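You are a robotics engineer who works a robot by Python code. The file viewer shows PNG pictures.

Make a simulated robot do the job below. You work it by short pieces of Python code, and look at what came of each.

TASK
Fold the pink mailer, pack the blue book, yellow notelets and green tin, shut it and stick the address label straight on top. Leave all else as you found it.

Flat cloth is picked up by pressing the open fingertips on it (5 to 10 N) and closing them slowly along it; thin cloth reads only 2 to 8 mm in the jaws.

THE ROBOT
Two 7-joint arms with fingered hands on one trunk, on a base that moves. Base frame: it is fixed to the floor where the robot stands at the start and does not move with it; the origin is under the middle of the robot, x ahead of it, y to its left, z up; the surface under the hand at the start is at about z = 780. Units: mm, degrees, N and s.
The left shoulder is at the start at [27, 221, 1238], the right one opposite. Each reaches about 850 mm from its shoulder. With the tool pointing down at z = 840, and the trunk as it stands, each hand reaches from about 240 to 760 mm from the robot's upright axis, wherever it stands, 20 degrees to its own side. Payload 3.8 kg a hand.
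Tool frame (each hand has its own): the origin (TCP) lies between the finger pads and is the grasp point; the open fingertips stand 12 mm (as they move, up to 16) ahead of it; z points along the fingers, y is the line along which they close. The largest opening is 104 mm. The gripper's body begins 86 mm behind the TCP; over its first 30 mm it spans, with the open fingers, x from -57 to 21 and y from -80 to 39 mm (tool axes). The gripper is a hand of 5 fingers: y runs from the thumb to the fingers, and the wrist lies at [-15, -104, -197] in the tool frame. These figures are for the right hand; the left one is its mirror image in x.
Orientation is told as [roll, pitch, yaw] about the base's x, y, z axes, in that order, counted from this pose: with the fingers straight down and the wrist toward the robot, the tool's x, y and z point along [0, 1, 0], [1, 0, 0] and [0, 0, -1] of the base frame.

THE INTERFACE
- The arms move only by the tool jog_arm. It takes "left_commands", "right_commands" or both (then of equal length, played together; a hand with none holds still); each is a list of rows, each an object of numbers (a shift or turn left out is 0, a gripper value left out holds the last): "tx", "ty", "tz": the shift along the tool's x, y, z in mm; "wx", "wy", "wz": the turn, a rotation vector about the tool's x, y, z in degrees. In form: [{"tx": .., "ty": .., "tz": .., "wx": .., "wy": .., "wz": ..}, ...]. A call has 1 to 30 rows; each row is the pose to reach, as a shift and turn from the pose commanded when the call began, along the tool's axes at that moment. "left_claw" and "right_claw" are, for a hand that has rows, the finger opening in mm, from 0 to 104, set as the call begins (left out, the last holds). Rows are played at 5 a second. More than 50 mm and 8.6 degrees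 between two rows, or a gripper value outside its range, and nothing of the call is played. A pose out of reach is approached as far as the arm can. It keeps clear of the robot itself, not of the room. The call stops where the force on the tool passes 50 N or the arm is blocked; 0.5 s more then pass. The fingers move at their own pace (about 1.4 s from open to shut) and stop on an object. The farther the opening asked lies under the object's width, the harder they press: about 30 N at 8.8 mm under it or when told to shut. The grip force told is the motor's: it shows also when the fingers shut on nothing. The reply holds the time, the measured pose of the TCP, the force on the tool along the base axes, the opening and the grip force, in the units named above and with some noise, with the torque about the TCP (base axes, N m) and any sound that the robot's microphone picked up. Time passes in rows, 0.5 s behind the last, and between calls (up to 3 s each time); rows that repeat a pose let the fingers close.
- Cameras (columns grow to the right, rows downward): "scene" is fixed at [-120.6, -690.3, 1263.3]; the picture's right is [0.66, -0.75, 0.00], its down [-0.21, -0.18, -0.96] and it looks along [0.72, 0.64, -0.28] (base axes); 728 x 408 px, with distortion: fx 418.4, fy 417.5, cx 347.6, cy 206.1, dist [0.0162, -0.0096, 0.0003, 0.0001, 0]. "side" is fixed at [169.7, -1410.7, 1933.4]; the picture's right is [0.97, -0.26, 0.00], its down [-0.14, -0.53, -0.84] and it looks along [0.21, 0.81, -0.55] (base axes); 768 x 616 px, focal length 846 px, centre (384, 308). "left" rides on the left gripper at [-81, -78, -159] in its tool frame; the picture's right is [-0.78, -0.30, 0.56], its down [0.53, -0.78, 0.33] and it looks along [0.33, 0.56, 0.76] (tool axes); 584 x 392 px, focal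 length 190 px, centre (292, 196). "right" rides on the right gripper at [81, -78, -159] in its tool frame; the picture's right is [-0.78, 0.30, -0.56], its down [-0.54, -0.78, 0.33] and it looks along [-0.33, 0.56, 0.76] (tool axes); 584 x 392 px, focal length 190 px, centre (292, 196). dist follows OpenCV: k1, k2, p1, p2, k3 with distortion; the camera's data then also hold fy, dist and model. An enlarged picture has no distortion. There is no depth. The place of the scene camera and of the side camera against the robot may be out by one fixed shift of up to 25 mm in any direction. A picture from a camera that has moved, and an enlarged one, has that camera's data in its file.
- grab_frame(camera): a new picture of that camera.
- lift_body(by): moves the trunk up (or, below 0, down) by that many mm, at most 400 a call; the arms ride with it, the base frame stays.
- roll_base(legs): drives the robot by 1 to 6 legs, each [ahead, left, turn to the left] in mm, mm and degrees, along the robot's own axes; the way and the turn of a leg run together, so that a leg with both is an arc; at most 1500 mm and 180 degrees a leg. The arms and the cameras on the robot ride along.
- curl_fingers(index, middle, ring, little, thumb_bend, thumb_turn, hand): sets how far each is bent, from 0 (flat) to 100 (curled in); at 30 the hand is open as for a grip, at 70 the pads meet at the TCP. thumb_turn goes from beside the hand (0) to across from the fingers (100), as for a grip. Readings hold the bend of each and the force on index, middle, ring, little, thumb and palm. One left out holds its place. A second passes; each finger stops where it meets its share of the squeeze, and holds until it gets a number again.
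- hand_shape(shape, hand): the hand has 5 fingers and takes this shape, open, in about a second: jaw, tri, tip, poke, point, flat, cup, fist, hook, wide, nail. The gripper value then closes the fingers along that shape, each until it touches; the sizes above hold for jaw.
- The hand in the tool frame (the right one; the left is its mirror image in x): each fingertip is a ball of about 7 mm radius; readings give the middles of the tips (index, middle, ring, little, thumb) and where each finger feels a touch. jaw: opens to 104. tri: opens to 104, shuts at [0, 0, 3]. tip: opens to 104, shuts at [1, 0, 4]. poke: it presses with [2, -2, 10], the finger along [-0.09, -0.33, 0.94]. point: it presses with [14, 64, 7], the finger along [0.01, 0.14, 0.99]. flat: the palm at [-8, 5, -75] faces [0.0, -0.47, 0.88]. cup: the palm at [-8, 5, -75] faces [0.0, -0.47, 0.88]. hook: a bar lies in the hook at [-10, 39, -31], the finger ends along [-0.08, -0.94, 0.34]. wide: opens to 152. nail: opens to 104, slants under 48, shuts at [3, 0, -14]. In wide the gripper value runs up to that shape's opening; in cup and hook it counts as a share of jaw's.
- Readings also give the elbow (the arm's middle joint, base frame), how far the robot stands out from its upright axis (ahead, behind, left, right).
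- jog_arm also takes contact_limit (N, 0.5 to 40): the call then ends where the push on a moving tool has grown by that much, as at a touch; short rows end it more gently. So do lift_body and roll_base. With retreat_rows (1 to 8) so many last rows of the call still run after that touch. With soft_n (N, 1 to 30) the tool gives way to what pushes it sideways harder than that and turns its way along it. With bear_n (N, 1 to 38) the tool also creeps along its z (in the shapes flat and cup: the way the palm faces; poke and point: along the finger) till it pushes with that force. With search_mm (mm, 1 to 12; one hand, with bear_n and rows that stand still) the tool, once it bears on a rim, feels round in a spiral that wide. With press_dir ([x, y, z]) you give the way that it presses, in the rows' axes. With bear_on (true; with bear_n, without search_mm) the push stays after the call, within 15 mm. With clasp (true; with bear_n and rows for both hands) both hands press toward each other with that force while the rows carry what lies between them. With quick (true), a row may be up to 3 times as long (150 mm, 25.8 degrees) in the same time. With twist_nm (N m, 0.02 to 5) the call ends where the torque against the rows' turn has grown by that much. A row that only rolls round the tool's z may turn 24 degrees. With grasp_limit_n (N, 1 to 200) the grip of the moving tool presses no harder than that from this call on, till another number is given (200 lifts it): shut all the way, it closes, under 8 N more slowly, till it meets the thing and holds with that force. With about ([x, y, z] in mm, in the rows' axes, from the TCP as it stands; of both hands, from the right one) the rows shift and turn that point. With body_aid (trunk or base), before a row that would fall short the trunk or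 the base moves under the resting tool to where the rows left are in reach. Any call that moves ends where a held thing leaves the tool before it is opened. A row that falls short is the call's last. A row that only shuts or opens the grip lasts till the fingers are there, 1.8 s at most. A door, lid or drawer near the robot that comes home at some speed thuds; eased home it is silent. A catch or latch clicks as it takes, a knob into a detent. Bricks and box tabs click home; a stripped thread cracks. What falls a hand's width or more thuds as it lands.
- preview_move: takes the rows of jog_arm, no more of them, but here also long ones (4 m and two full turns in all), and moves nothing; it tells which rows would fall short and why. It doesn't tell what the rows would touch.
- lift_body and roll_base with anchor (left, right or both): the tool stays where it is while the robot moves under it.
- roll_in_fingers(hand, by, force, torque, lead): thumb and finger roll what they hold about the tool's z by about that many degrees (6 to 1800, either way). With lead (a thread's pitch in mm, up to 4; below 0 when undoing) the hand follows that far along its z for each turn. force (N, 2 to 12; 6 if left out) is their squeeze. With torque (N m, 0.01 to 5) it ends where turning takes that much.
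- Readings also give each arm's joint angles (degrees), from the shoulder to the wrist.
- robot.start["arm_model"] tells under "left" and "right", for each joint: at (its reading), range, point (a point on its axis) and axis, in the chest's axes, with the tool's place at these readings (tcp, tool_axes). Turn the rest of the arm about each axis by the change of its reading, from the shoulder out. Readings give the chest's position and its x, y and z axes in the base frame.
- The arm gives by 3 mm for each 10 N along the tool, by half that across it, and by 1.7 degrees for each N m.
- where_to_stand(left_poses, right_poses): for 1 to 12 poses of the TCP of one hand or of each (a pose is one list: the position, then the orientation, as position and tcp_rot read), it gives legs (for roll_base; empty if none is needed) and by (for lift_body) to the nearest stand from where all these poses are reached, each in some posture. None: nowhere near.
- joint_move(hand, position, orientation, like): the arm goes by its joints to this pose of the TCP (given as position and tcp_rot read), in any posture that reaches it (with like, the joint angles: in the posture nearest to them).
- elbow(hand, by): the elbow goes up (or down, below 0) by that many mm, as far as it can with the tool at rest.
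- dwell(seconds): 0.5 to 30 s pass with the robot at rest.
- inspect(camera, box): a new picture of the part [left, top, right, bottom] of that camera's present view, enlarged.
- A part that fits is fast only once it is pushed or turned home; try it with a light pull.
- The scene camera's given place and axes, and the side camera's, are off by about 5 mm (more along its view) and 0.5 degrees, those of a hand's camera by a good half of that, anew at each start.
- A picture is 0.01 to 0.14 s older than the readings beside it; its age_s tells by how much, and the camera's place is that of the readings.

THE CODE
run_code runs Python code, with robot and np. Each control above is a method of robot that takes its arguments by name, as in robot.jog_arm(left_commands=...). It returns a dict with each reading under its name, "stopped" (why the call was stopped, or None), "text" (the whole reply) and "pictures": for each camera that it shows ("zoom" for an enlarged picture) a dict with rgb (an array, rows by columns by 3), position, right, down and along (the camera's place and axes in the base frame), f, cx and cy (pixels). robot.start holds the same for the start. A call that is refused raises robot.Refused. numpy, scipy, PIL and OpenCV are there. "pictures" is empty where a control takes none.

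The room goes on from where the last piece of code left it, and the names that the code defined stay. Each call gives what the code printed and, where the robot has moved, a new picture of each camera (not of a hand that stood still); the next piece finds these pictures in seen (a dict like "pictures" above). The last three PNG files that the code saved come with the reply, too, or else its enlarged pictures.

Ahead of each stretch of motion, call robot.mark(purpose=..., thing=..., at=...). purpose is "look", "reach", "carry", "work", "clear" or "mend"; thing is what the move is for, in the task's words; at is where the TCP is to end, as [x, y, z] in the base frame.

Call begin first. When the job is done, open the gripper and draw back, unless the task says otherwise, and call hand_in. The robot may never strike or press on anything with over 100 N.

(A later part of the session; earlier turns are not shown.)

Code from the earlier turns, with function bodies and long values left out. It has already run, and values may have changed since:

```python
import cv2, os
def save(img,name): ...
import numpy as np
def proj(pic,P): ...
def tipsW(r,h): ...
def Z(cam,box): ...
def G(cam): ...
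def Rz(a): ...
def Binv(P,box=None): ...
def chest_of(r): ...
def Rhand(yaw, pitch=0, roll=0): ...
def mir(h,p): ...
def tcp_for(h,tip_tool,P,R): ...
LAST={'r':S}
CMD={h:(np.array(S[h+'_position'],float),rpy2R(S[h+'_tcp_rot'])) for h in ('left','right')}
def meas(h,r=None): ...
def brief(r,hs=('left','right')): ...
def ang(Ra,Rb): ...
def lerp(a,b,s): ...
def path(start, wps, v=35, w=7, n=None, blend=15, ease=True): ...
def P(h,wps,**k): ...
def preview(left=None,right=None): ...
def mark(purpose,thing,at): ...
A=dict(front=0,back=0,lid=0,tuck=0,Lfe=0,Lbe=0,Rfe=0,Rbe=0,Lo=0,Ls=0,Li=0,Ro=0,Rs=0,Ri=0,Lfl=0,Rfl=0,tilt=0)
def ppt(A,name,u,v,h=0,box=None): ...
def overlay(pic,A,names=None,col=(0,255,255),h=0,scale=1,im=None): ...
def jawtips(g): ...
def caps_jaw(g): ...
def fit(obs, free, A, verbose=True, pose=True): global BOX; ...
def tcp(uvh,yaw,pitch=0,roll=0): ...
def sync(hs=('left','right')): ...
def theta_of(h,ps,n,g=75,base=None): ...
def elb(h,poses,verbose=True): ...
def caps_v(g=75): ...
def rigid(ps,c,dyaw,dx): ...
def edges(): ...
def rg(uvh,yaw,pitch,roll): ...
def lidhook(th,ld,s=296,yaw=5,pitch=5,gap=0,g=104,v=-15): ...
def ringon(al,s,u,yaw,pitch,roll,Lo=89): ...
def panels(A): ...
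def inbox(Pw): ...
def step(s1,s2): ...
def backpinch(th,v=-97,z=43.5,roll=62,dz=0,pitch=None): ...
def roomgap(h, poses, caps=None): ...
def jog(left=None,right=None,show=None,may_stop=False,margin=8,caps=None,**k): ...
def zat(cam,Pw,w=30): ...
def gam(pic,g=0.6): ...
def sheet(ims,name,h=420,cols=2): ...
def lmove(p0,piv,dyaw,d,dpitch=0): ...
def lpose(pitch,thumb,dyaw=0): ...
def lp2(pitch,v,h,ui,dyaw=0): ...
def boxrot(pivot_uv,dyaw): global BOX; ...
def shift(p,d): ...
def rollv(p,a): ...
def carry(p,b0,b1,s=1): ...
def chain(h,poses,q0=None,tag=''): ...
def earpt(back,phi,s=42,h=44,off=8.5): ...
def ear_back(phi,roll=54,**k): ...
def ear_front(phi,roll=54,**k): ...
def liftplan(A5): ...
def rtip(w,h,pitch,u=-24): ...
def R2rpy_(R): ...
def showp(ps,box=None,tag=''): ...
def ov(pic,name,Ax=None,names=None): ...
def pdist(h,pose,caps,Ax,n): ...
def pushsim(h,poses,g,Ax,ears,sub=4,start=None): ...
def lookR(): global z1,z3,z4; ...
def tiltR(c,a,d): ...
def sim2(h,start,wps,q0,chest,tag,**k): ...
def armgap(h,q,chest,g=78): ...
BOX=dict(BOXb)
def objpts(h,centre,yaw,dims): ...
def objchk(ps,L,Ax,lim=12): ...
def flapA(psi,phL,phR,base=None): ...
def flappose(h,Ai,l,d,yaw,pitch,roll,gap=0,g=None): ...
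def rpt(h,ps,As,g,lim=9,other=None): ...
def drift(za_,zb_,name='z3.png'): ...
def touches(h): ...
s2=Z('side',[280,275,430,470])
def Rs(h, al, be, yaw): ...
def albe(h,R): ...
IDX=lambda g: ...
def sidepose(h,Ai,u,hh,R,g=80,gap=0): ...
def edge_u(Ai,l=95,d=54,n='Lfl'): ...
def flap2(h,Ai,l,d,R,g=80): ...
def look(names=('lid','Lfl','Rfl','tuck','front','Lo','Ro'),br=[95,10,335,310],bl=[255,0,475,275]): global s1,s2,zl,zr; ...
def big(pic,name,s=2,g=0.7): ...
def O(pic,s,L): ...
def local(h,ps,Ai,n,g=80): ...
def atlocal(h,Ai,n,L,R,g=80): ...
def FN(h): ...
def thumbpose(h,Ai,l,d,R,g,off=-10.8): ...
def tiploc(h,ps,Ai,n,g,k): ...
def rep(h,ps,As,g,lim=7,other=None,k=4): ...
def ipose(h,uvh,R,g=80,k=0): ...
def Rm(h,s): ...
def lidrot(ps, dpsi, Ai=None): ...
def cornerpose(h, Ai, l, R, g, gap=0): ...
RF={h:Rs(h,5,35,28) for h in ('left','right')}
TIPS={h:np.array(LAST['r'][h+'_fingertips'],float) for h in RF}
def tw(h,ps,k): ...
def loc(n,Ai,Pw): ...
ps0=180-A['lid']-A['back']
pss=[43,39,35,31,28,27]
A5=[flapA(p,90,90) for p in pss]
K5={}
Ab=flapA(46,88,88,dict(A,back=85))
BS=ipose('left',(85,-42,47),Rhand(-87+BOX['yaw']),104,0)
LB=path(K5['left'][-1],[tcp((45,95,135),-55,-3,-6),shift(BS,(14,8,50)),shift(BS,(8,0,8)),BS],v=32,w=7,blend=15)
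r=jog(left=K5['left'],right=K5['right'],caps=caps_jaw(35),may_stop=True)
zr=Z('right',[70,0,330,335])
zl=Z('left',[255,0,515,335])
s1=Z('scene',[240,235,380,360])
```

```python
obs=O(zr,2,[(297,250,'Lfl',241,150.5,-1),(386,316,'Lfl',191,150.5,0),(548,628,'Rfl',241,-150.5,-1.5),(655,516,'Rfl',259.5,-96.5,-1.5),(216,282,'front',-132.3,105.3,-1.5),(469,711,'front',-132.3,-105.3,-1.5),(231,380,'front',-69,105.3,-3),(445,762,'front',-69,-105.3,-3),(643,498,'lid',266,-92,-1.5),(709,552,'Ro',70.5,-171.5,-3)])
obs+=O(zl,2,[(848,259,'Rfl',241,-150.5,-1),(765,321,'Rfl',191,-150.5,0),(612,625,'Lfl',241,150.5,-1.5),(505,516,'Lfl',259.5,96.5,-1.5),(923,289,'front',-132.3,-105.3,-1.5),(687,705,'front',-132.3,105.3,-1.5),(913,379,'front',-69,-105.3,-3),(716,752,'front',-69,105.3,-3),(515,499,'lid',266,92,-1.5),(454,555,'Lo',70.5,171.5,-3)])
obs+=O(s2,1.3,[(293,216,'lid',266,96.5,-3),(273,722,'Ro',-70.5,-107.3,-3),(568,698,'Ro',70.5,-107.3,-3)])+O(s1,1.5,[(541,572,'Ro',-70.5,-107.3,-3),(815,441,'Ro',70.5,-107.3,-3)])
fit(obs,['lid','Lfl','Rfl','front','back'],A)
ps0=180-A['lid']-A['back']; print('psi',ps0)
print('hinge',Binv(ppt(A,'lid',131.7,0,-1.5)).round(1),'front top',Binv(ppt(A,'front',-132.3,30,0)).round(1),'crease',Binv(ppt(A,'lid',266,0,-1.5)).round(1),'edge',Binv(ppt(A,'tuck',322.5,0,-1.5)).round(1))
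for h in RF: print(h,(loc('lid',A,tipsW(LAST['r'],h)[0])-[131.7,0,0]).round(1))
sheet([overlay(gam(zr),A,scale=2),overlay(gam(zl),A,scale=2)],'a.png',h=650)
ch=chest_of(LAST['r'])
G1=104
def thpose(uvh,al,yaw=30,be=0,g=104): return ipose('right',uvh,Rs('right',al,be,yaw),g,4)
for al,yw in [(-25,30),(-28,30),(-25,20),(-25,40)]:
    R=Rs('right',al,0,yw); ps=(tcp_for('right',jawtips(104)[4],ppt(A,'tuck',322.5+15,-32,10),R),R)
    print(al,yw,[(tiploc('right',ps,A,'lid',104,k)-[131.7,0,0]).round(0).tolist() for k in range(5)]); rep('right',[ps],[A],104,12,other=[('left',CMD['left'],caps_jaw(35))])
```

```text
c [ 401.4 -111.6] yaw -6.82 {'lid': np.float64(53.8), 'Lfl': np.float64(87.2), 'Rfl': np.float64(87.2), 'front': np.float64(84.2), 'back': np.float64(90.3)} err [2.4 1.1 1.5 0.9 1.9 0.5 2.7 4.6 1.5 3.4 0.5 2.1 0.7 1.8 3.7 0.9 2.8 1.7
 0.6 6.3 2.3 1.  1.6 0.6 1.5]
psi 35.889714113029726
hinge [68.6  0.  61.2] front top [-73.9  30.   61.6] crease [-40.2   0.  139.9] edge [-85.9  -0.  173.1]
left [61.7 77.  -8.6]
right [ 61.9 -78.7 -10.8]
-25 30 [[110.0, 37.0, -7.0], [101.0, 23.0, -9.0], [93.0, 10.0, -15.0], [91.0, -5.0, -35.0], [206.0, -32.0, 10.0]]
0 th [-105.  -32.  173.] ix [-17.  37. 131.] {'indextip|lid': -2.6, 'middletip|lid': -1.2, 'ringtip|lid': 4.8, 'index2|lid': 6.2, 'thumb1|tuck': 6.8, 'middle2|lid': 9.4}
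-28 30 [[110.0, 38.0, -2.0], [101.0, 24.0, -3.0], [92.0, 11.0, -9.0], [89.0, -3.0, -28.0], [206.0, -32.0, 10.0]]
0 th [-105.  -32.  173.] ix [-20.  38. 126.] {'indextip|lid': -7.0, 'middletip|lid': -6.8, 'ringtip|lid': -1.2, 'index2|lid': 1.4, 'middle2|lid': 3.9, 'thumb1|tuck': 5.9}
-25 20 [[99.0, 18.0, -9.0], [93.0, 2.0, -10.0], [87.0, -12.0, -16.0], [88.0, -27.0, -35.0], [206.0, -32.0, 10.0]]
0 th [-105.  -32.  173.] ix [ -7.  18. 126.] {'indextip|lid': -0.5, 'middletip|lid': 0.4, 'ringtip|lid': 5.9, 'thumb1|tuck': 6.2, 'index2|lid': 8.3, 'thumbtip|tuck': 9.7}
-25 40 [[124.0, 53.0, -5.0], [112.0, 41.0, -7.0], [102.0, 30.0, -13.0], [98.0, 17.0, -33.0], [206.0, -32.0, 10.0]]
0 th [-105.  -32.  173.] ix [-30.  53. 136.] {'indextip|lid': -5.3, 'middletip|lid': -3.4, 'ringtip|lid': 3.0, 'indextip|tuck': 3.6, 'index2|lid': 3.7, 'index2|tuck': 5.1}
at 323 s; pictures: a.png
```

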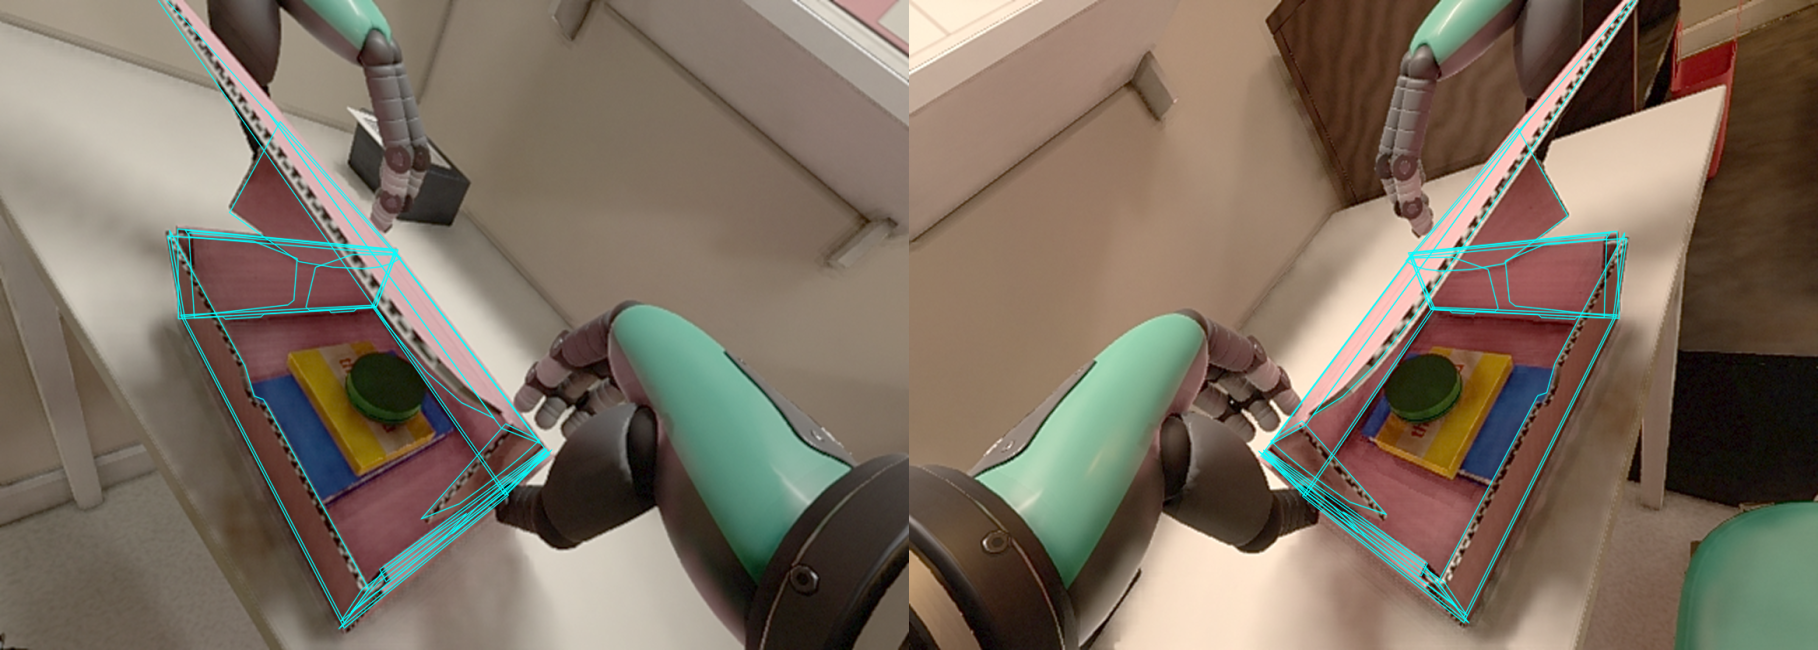

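```python
YW=22; VT=-25
R=Rs('right',-24,0,YW); TG=(tcp_for('right',jawtips(104)[4],ppt(A,'tuck',322.5+16,VT,9),R),R)
print([(tiploc('right',TG,A,'lid',104,k)-[131.7,0,0]).round(1).tolist() for k in range(5)])
def Rmid(h,R,s): return lerp(CMD[h],(CMD[h][0],R),s)[1]
W=[ipose('right',(-60,-130,122),Rmid('right',R,0.22),104,4),ipose('right',(-108,-100,178),Rmid('right',R,0.65),104,4),(TG[0]-R[:,2]*16+Rz(BOX['yaw'])@np.array([-3,-8,0]),R),TG]
T1=P('right',W,v=30,w=7,blend=15)
gs=[min(104,35+15*(i+1)) for i in range(len(T1))]
oth=[('left',CMD['left'],caps_jaw(35))]*len(T1)
rep('right',T1,[A]*len(T1),gs,12,other=oth); print(); rep('right',T1[:5],[A]*5,104,12); print(); rep('right',T1[:4],[A]*4,35,12)
qT=chain('right',T1); print(roomgap('right',T1))
def tuckA(psi,phi,back=85,base=None): a=flapA(psi,87,87,dict(base or A,back=back)); a['tuck']=phi; return a
def paddle(Ai,al,sig=12,s=10,v=VT,yaw=YW,rad=8.5):
    nu=np.radians(sig-al); E=Binv(ppt(Ai,'tuck',322.5,v,-1.5))
    c=E+s*np.array([-np.sin(nu),0,-np.cos(nu)])+rad*np.array([-np.cos(nu),0,np.sin(nu)])
    return thpose(c,al,yaw)
seq=[(36,0,-24),(35,15,-22),(35,30,-18),(36,45,-13),(36,60,-8),(36,75,-2),(35,88,4),(34,100,9)]
At=[tuckA(p,f) for p,f,a in seq]; T2=[paddle(a,s[2]) for a,s in zip(At,seq)]
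Ab=tuckA(36,0); BS=ipose('left',(85,-62,47),Rs('left',0,0,87),104,0); showp([BS])
rep('right',T2,At,104,12,other=[('left',BS,caps_jaw(104))]*len(T2))
chain('right',T1+T2); print(roomgap('right',T1+T2))
_=preview(right=T1+T2)
```

```text
[[102.5, 28.6, -11.9], [95.7, 13.1, -13.1], [89.3, -1.2, -18.8], [90.0, -16.1, -38.1], [206.8, -25.0, 9.0]]
0 th [ -25. -115.   98.] ix [ 24. -76. 118.] {'thumbtip|Rfl': 7.1, 'indextip|lid': 10.9, 'thumb1|Rfl': 11.2}
1 th [ -44. -119.  123.] ix [ 20. -72. 139.] {}
2 th [ -65. -115.  141.] ix [ 13. -62. 150.] {}
3 th [ -88. -109.  158.] ix [  5. -49. 158.] {}
4 th [-105.  -98.  175.] ix [ -4. -37. 162.] {}
5 th [-106.  -74.  182.] ix [ -6. -16. 156.] {}
6 th [-103.  -47.  186.] ix [ -5.   9. 148.] {}
7 th [-103.  -29.  182.] ix [ -6.  24. 138.] {'indextip|lid': 9.6, 'middletip|lid': 10.7, 'thumbtip|tuck': 10.9}
8 th [-105.  -25.  174.] ix [ -8.  29. 130.] {'indextip|lid': 1.9, 'middletip|lid': 3.1, 'thumb1|tuck': 8.0, 'ringtip|lid': 8.8, 'thumbtip|tuck': 10.1, 'index2|lid': 10.7}

0 th [ -46. -129.   89.] ix [ 45. -62. 126.] {}
1 th [ -60. -129.  119.] ix [ 36. -62. 143.] {}
2 th [ -76. -121.  140.] ix [ 23. -56. 152.] {}
3 th [ -92. -111.  158.] ix [  9. -47. 158.] {}
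4 th [-105.  -98.  175.] ix [ -4. -37. 162.] {}

0 th [ -19. -111.  100.] ix [ 18. -80. 115.] {'thumbtip|Rfl': 3.5, 'indextip|lid': 5.5, 'thumb1|Rfl': 8.8, 'middletip|lid': 9.6, 'middletip|Rfl': 11.2}
1 th [ -31. -111.  126.] ix [  7. -80. 136.] {'thumbtip|Rfl': 4.2, 'thumbtip|lid': 6.8, 'thumb1|lid': 10.5, 'thumb1|Rfl': 11.1}
2 th [ -46. -103.  143.] ix [ -6. -73. 148.] {'thumbtip|lid': 1.4, 'thumbtip|tuck': 3.1, 'thumbtip|Rfl': 6.0, 'thumb1|tuck': 9.7}
3 th [-62. -94. 158.] ix [-21. -64. 158.] {'thumbtip|tuck': -6.3, 'thumb1|tuck': 7.9}
 9 elbow [ 119. -608. 1016.] [ 249. -445. 1056.] q [  40.   17.  -58.  119.   38. -103.   59.] margin [ 81.  40.  89.   2. 125.  11. 113.] err 0.0 maxstep 11.0
{'cab': (121.0, 'elbow', 6), 'shelf': (180.9, 'palm', 6), 'wallL': (415.9, 'cam', 8), 'wallB': (323.2, 'littletip', 0), 'disp': (273.6, 'indextip', 8), 'table': (166.4, 'elbow', 8)}

   [87.9 -2.8 51. ] [  0.   0. -94.]
0 th [-93. -25. 170.] ix [  4.  29. 126.] {'indextip|lid': 2.6, 'thumb1|tuck': 3.1, 'thumbtip|tuck': 3.7, 'middletip|lid': 3.8, 'ringtip|lid': 9.5, 'index2|lid': 11.4}
1 th [-101.  -25.  154.] ix [ -3.  28. 113.] {'middletip|lid': -7.0, 'indextip|lid': -6.8, 'ringtip|lid': -3.2, 'index2|lid': -1.6, 'middle2|lid': 1.5, 'thumb1|tuck': 2.9}
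2 th [-104.  -25.  139.] ix [ -3.  27. 104.] {'index2|lid': -7.5, 'ringtip|lid': -7.0, 'middle2|lid': -5.1, 'middletip|lid': -1.6, 'ring2|lid': 0.0, 'indextip|lid': 0.1}
3 th [-102.  -25.  126.] ix [  3.  26. 100.] {'index2|lid': -7.5, 'ringtip|lid': -7.0, 'middle2|lid': -6.6, 'ring2|lid': -1.1, 'middletip|lid': -0.5, 'indextip|lid': 1.8}
4 th [-97. -25. 110.] ix [10. 26. 94.] {'index2|lid': -7.5, 'middle2|lid': -7.3, 'ringtip|lid': -7.0, 'ring2|lid': -1.6, 'middletip|lid': -0.1, 'thumb1|tuck': 2.4}
5 th [-89. -25.  97.] ix [19. 25. 92.] {'index2|lid': -7.5, 'ringtip|lid': -5.2, 'middletip|lid': -4.4, 'middle2|lid': -3.7, 'indextip|lid': -1.1, 'thumb1|tuck': 1.7}
6 th [-79. -25.  84.] ix [28. 25. 91.] {'middletip|lid': -6.7, 'indextip|lid': -6.5, 'index2|lid': -5.3, 'thumb1|tuck': 0.8, 'ringtip|lid': 1.0, 'middle2|lid': 1.6}
7 th [-69. -25.  75.] ix [38. 26. 91.] {'indextip|lid': -4.3, 'thumb1|tuck': -0.3, 'middletip|lid': -0.1, 'index2|lid': 0.3, 'thumbtip|tuck': 4.4, 'thumbtip|front': 5.9}
 17 elbow [ 119. -608. 1008.] [ 249. -445. 1056.] q [ 38.  24. -79. 121.  -4. -88.  67.] margin [ 81.  40.  68.   2. 125.  11. 105.] err 0.0 maxstep 11.0
{'cab': (121.0, 'elbow', 6), 'shelf': (173.7, 'wrist', 9), 'wallL': (406.7, 'cam', 16), 'wallB': (323.2, 'littletip', 0), 'disp': (246.5, 'indextip', 16), 'table': (160.5, 'palm', 16)}
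preview: every row is in reach
right fingertips at the last pose, as now bent (base frame): [[410.0, -100.0, 870.0], [413.0, -116.0, 870.0], [418.0, -131.0, 875.0], [422.0, -146.0, 889.0], [364.0, -119.0, 864.0]]
at 323 s; pictures: scene, side
```

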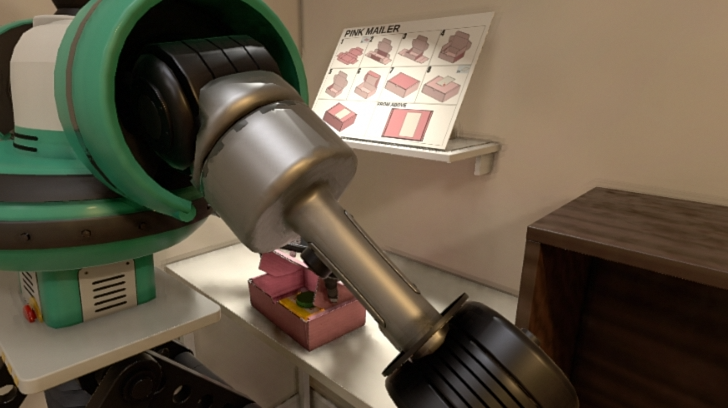

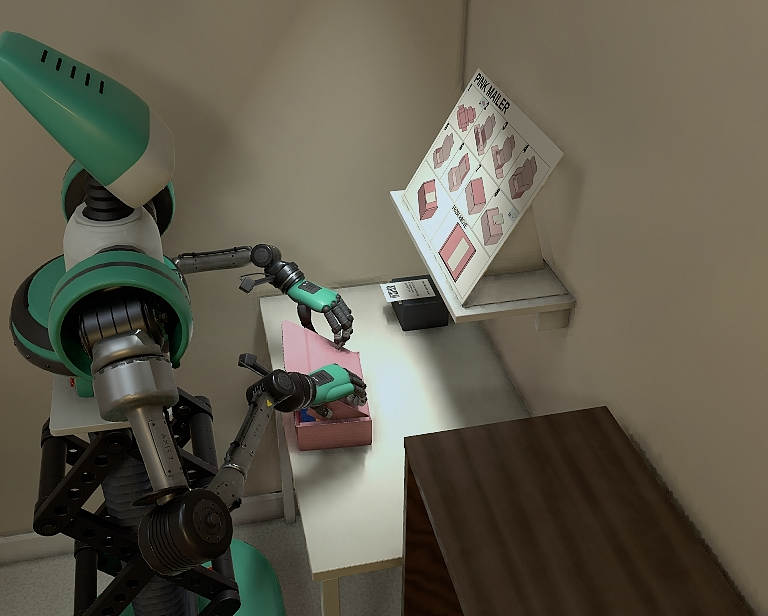

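```python
R=Rs('right',-25,0,YW); TG=(tcp_for('right',jawtips(104)[4],ppt(A,'tuck',322.5+16,VT,9.5),R),R)
print([(tiploc('right',TG,A,'lid',104,k)-[131.7,0,0]).round(1).tolist() for k in range(5)])
W=[ipose('right',(-60,-133,122),Rmid('right',R,0.22),104,4),ipose('right',(-110,-100,178),Rmid('right',R,0.65),104,4),(TG[0]-R[:,2]*16+Rz(BOX['yaw'])@np.array([-3,-8,0]),R),TG]
T1=P('right',W,v=27,w=7,blend=15)
mark('reach','pink mailer (tuck flap)',TG[0])
r=jog(right=T1,right_claw=104,may_stop=True); brief(r); touches('right'); touches('left')
zl=Z('left',[255,0,515,335]); s1=Z('scene',[225,170,395,360]); s2=Z('side',[260,300,420,470]); zr=Z('right',[150,120,400,392])
sheet([gam(zr)['rgb'],gam(zl)['rgb']],'a.png',h=600); save(overlay(s2,A,['lid','tuck','front'],scale=1.3),'b.png'); big(s1,'c.png',1.5)
```

```text
[[102.3, 28.9, -9.6], [95.4, 13.4, -10.6], [88.9, -0.8, -16.2], [89.2, -15.7, -35.5], [206.8, -25.0, 9.5]]
t 325.1 stopped: None
  right p [348.2, -105.7, 936.6] uvh [-53.5  -0.5 153. ] rot [10.7, 22.7, 19.3] F [0.3, 0.0, 0.2] gap 97.0 grip 0.1 ff [0.0, 0.0, 0.0, 0.0, 0.0, 0.0] q [40, 17, -57, 119, 38, -103, 58]
  | right joints allow a turn about the tool's z of: [140.0, -220.0]
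  | stops so far: 2
t 325.1 stopped: None
  left p [419.6, -16.4, 880.5] uvh [ 6.8 96.7 96.9] rot [-6.5, -21.1, -42.2] F [0.7, -0.6, 2.0] gap 35.3 grip 0.2 ff [1.6, 0.0, 0.0, 0.1, 0.0, 0.0] q [-16, 33, -1, 125, 64, -50, -32]
  right p [348.2, -105.7, 936.6] uvh [-53.5  -0.5 153. ] rot [10.7, 22.7, 19.3] F [0.3, 0.0, 0.2] gap 97.0 grip 0.1 ff [0.0, 0.0, 0.0, 0.0, 0.0, 0.0] q [40, 17, -57, 119, 38, -103, 58]
  | right joints allow a turn about the tool's z of: [140.0, -220.0]
  | stops so far: 2
right tips [[-9.1, 28.3, 128.7], [-1.6, 13.9, 124.4], [5.4, -1.0, 126.6], [14.0, -16.7, 140.5], [-103.1, -23.9, 175.6]] 
  touch []
left tips [[22.6, 77.5, 102.3], [33.6, 91.1, 101.3], [42.6, 104.8, 102.9], [50.8, 119.6, 112.4], [-11.7, 109.1, 85.4]] 
  touch [[18.6, 77.2, 96.8], None, None, None, None]
at 327 s; pictures: scene, right, side, a.png, b.png, c.png
```

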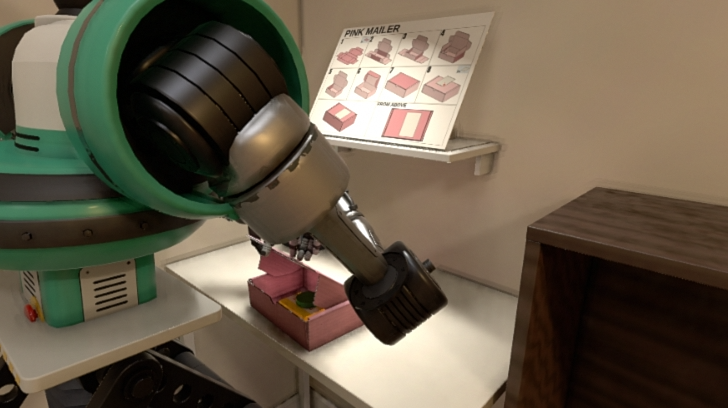

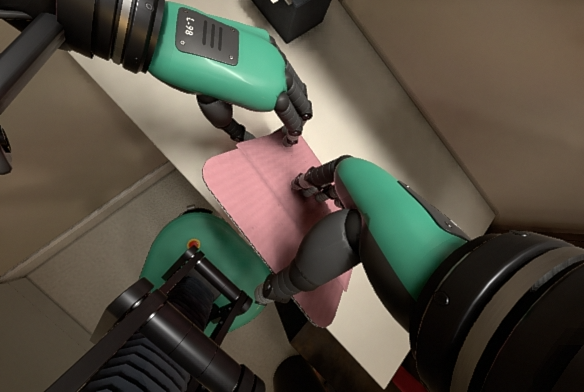

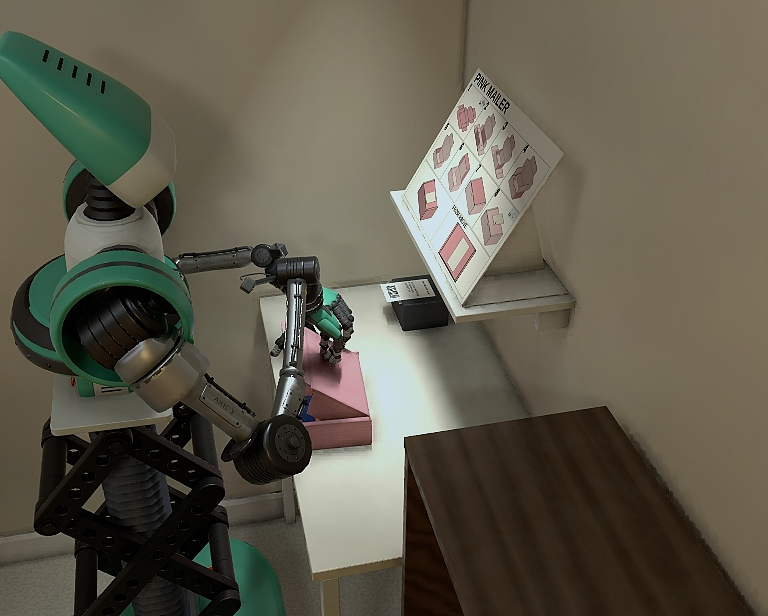

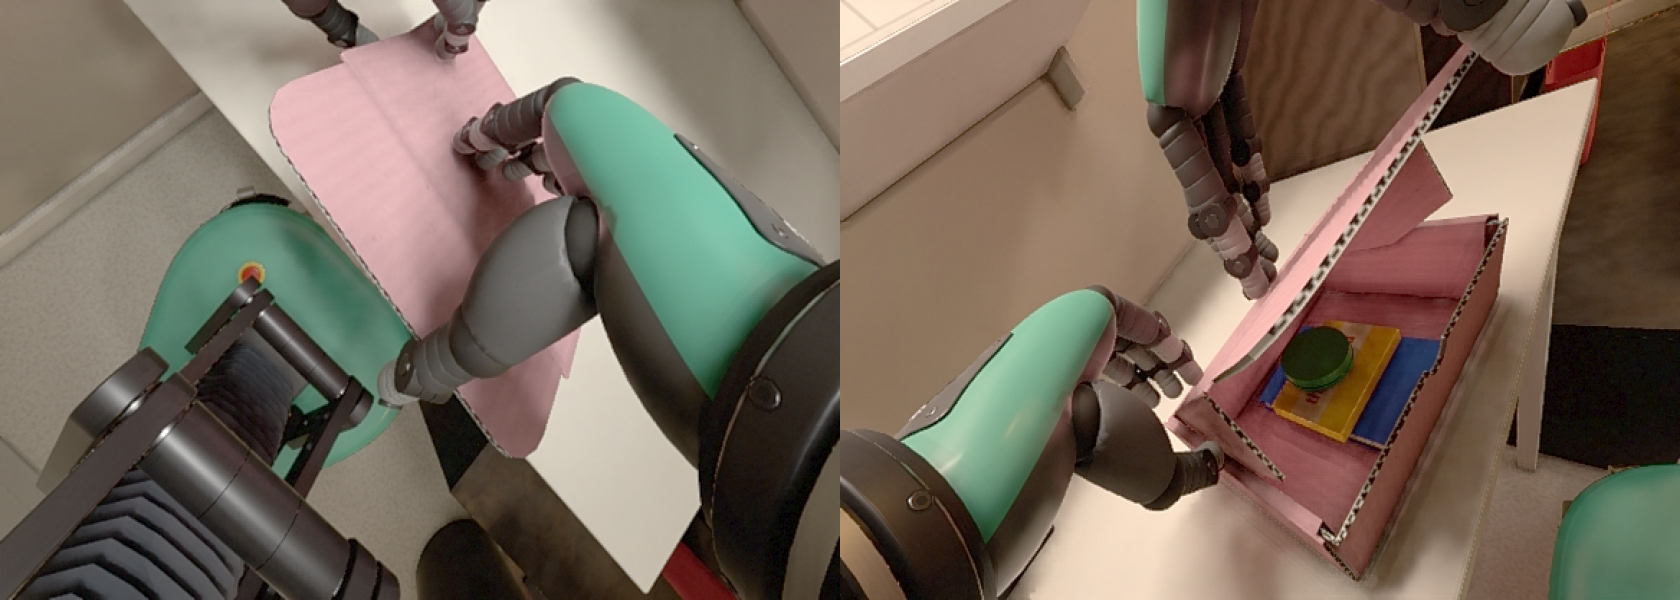

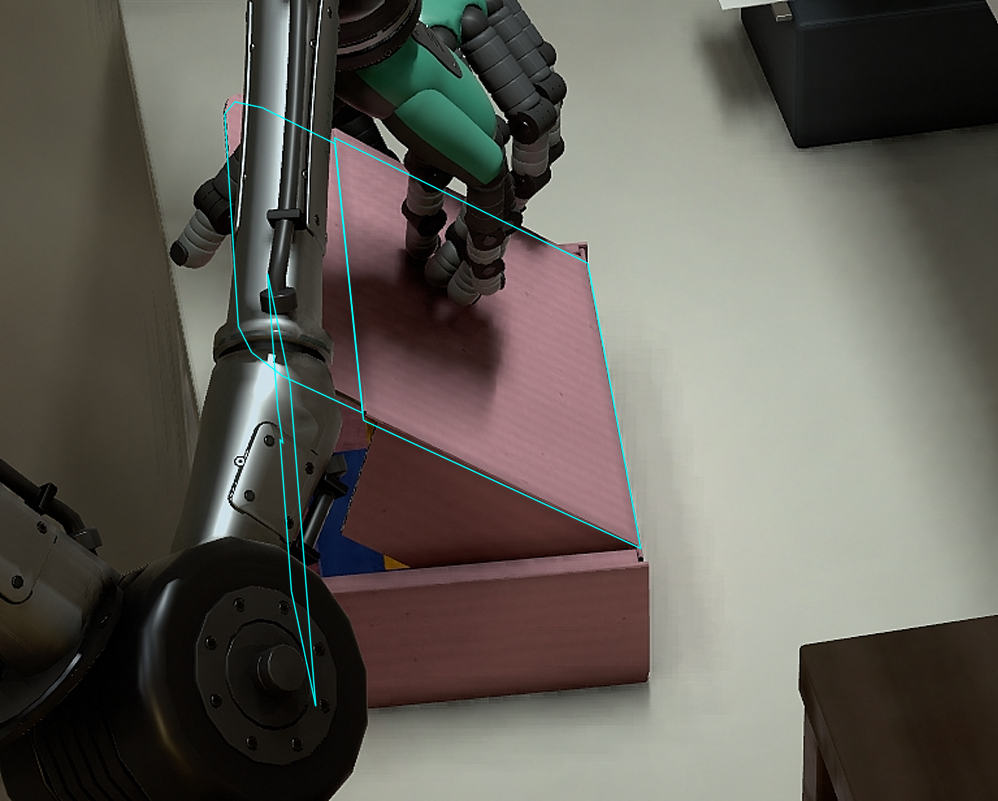

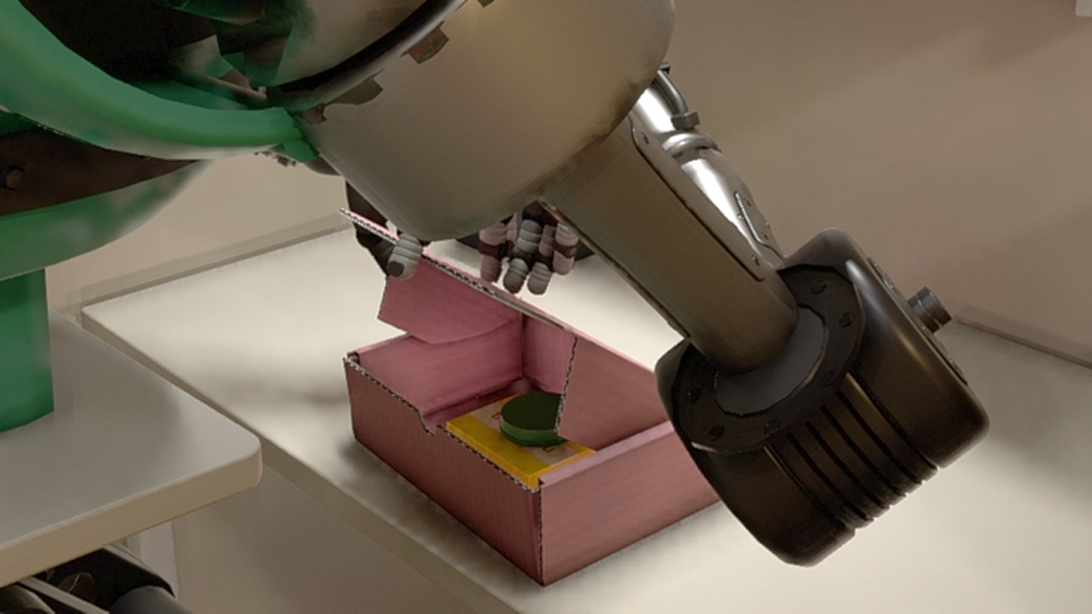

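```python
zl=Z('left',[420,0,540,80]); s2=Z('side',[262,330,312,375]); s1=Z('scene',[250,230,290,262])
names=['lid','tuck']
def handdots(im,pic,h,g,s=1):
    p,R=meas(h)
    for t in jawtips(g):
        q=(proj(pic,p+R@mir(h,t))+0.5)*s-0.5
        if abs(q).max()<4000: cv2.circle(im,tuple(np.round(q).astype(int)),3,(255,255,0),-1)
    return im
sheet([handdots(overlay(gam(p_),A,names),p_,'right',104) for p_ in (zl,s2,s1)],'a.png',h=420,cols=3)
ch=chest_of(LAST['r'])
BS=ipose('left',(85,-72,47),Rs('left',0,0,87),104,0); showp([BS])
RB=BS[1]
W=[ipose('left',(58,66,112),Rmid('left',RB,0.2),104,0),ipose('left',(92,10,100),Rmid('left',RB,0.7),104,0),ipose('left',(96,-58,74),Rmid('left',RB,0.97),104,0),shift(BS,(5,0,6)),BS]
LB=P('left',W,v=30,w=7,blend=15)
gs=[min(104,35+15*(i+1)) for i in range(len(LB))]
rep('left',LB,[A]*len(LB),gs,12,other=[('right',CMD['right'],caps_jaw(104))]*len(LB))
chain('left',LB); print(roomgap('left',LB))
```

```text
[ 87.9 -12.8  51. ] [  0.   0. -94.]
0 th [-13. 120.  84.] ix [ 32.  77. 105.] {'indextip|lid': 5.4, 'middletip|lid': 10.4}
1 th [ -6. 134.  83.] ix [ 44.  76. 106.] {}
2 th [  5. 139.  82.] ix [ 58.  63. 107.] {}
3 th [ 18. 138.  82.] ix [ 71.  44. 106.] {}
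4 th [ 34. 135.  84.] ix [ 81.  27. 104.] {}
5 th [ 53. 127.  86.] ix [ 89.  14. 101.] {}
6 th [ 69. 109.  84.] ix [93. -7. 93.] {'thumbtip|Ls': 11.4}
7 th [81. 84. 79.] ix [ 95. -34.  83.] {'thumbtip|lid': 11.6}
8 th [91. 60. 70.] ix [ 95. -59.  71.] {'cam|OTHER palm': 29.4}
9 th [90. 49. 56.] ix [ 90. -70.  55.] {'thumbtip|back': 11.1, 'cam|OTHER palm': 16.9}
10 th [85. 47. 48.] ix [ 85. -72.  47.] {'thumb1|back': 5.6, 'thumb1|lid': 5.6, 'thumbtip|back': 6.2, 'index2|back': 6.8, 'index2|lid': 7.4, 'indextip|back': 7.8}
 11 elbow [ 19. 136. 996.] [ 231.  231. 1015.] q [ 35.  19. -39.  84.  66. -79. -61.] margin [ 53.  42. 108.  21.  91.  34. 111.] err 0.0 maxstep 8.0
{'cab': (320.3, 'middle1', 10), 'shelf': (27.2, 'wmotor', 7), 'wallL': (68.9, 'elbow', 2), 'wallB': (188.0, 'wmotor', 8), 'disp': (152.0, 'thumbtip', 5), 'table': (123.1, 'palm', 10)}
at 330 s; pictures: a.png
```

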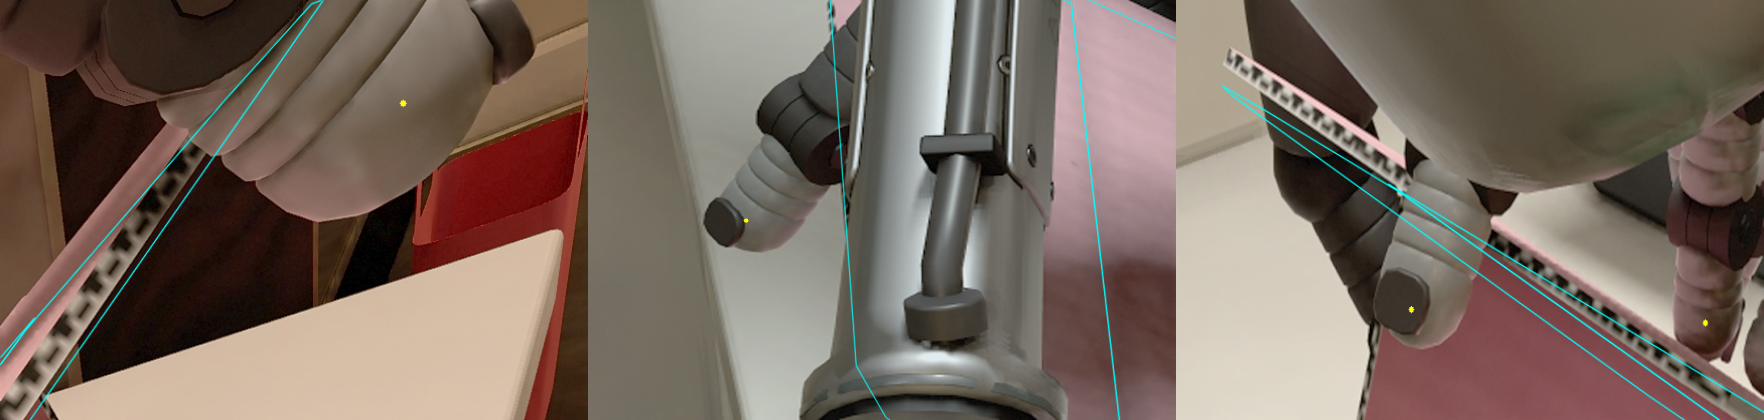

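```python
BS=ipose('left',(84,-55,47),Rs('left',0,0,87),104,0)
W=[ipose('left',(58,68,112),Rmid('left',RB,0.2),104,0),ipose('left',(92,18,101),Rmid('left',RB,0.7),104,0),ipose('left',(96,-44,76),Rmid('left',RB,0.97),104,0),shift(BS,(5,0,6)),BS]
LB=P('left',W,v=30,w=7,blend=15)
gs=[min(104,35+15*(i+1)) for i in range(len(LB))]
rep('left',LB,[A]*len(LB),gs,10,other=[('right',CMD['right'],caps_jaw(104))]*len(LB))
mark('reach','pink mailer (back wall, as a stop)',BS[0])
r=jog(left=LB,left_claw=104,may_stop=True); brief(r); touches('right'); touches('left')
def look2(names=('lid','tuck','front','Ro','back')):
    global s1,s2,zl,zr
    zl=G('left'); zr=G('right'); s1=Z('scene',[225,200,385,360]); s2=Z('side',[260,310,410,465])
    sheet([overlay(gam(zr),A,names,scale=2),overlay(gam(zl),A,names,scale=2)],'a.png',h=620)
    save(overlay(s2,A,names,scale=1.3),'b.png'); save(overlay(s1,A,names,scale=1.5),'c.png')
look2()
```

```text
0 th [-13. 120.  84.] ix [ 32.  78. 105.] {'indextip|lid': 5.3}
1 th [ -6. 136.  83.] ix [ 44.  78. 106.] {}
2 th [  4. 142.  82.] ix [ 57.  67. 107.] {}
3 th [ 17. 143.  83.] ix [ 70.  50. 107.] {}
4 th [ 33. 141.  84.] ix [ 81.  34. 105.] {}
5 th [ 51. 135.  87.] ix [ 88.  23. 102.] {}
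6 th [ 68. 121.  86.] ix [93.  5. 96.] {}
7 th [81. 97. 80.] ix [ 95. -21.  85.] {}
8 th [91. 74. 71.] ix [ 94. -45.  72.] {}
9 th [89. 65. 56.] ix [ 89. -54.  55.] {}
10 th [84. 64. 48.] ix [ 84. -55.  47.] {'thumb1|lid': 4.7, 'thumb1|back': 4.8, 'thumbtip|back': 5.2, 'index2|back': 5.8, 'index2|lid': 6.4, 'indextip|back': 6.8}
t 333.9 stopped: None
  left p [488.4, -119.5, 833.0] uvh [87.3  2.5 49.4] rot [0.1, 0.0, -93.8] F [-0.6, -0.3, -0.7] gap 97.5 grip 0.1 ff [0.0, 0.0, 0.0, 0.1, 0.1, 0.0] q [35, 21, -39, 84, 68, -80, -62]
  | left joints allow a turn about the tool's z of: [120.0, -50.0]
  | stops so far: 2
t 333.9 stopped: None
  left p [488.4, -119.5, 833.0] uvh [87.3  2.5 49.4] rot [0.1, 0.0, -93.8] F [-0.6, -0.3, -0.7] gap 97.5 grip 0.1 ff [0.0, 0.0, 0.0, 0.1, 0.1, 0.0] q [35, 21, -39, 84, 68, -80, -62]
  right p [349.2, -105.7, 937.3] uvh [-52.5  -0.4 153.7] rot [10.6, 22.6, 19.2] F [0.5, 0.0, 1.5] gap 96.2 grip 0.0 ff [1.0, 0.0, 0.0, 0.1, 0.0, 0.0] q [40, 17, -57, 119, 38, -103, 58]
  | left joints allow a turn about the tool's z of: [120.0, -50.0]
  | stops so far: 2
right tips [[-8.0, 28.4, 129.4], [-1.3, 13.3, 126.7], [6.4, -1.0, 127.4], [16.8, -16.3, 141.6], [-102.2, -23.7, 176.2]] 
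  touch [[-12.2, 29.0, 124.7], None, None, None, None]
left tips [[84.5, -53.4, 45.3], [101.0, -55.9, 45.2], [117.4, -55.9, 49.1], [132.2, -52.0, 68.5], [84.0, 63.2, 48.8]] 
  touch []
at 336 s; pictures: scene, left, side, a.png, b.png, c.png
```

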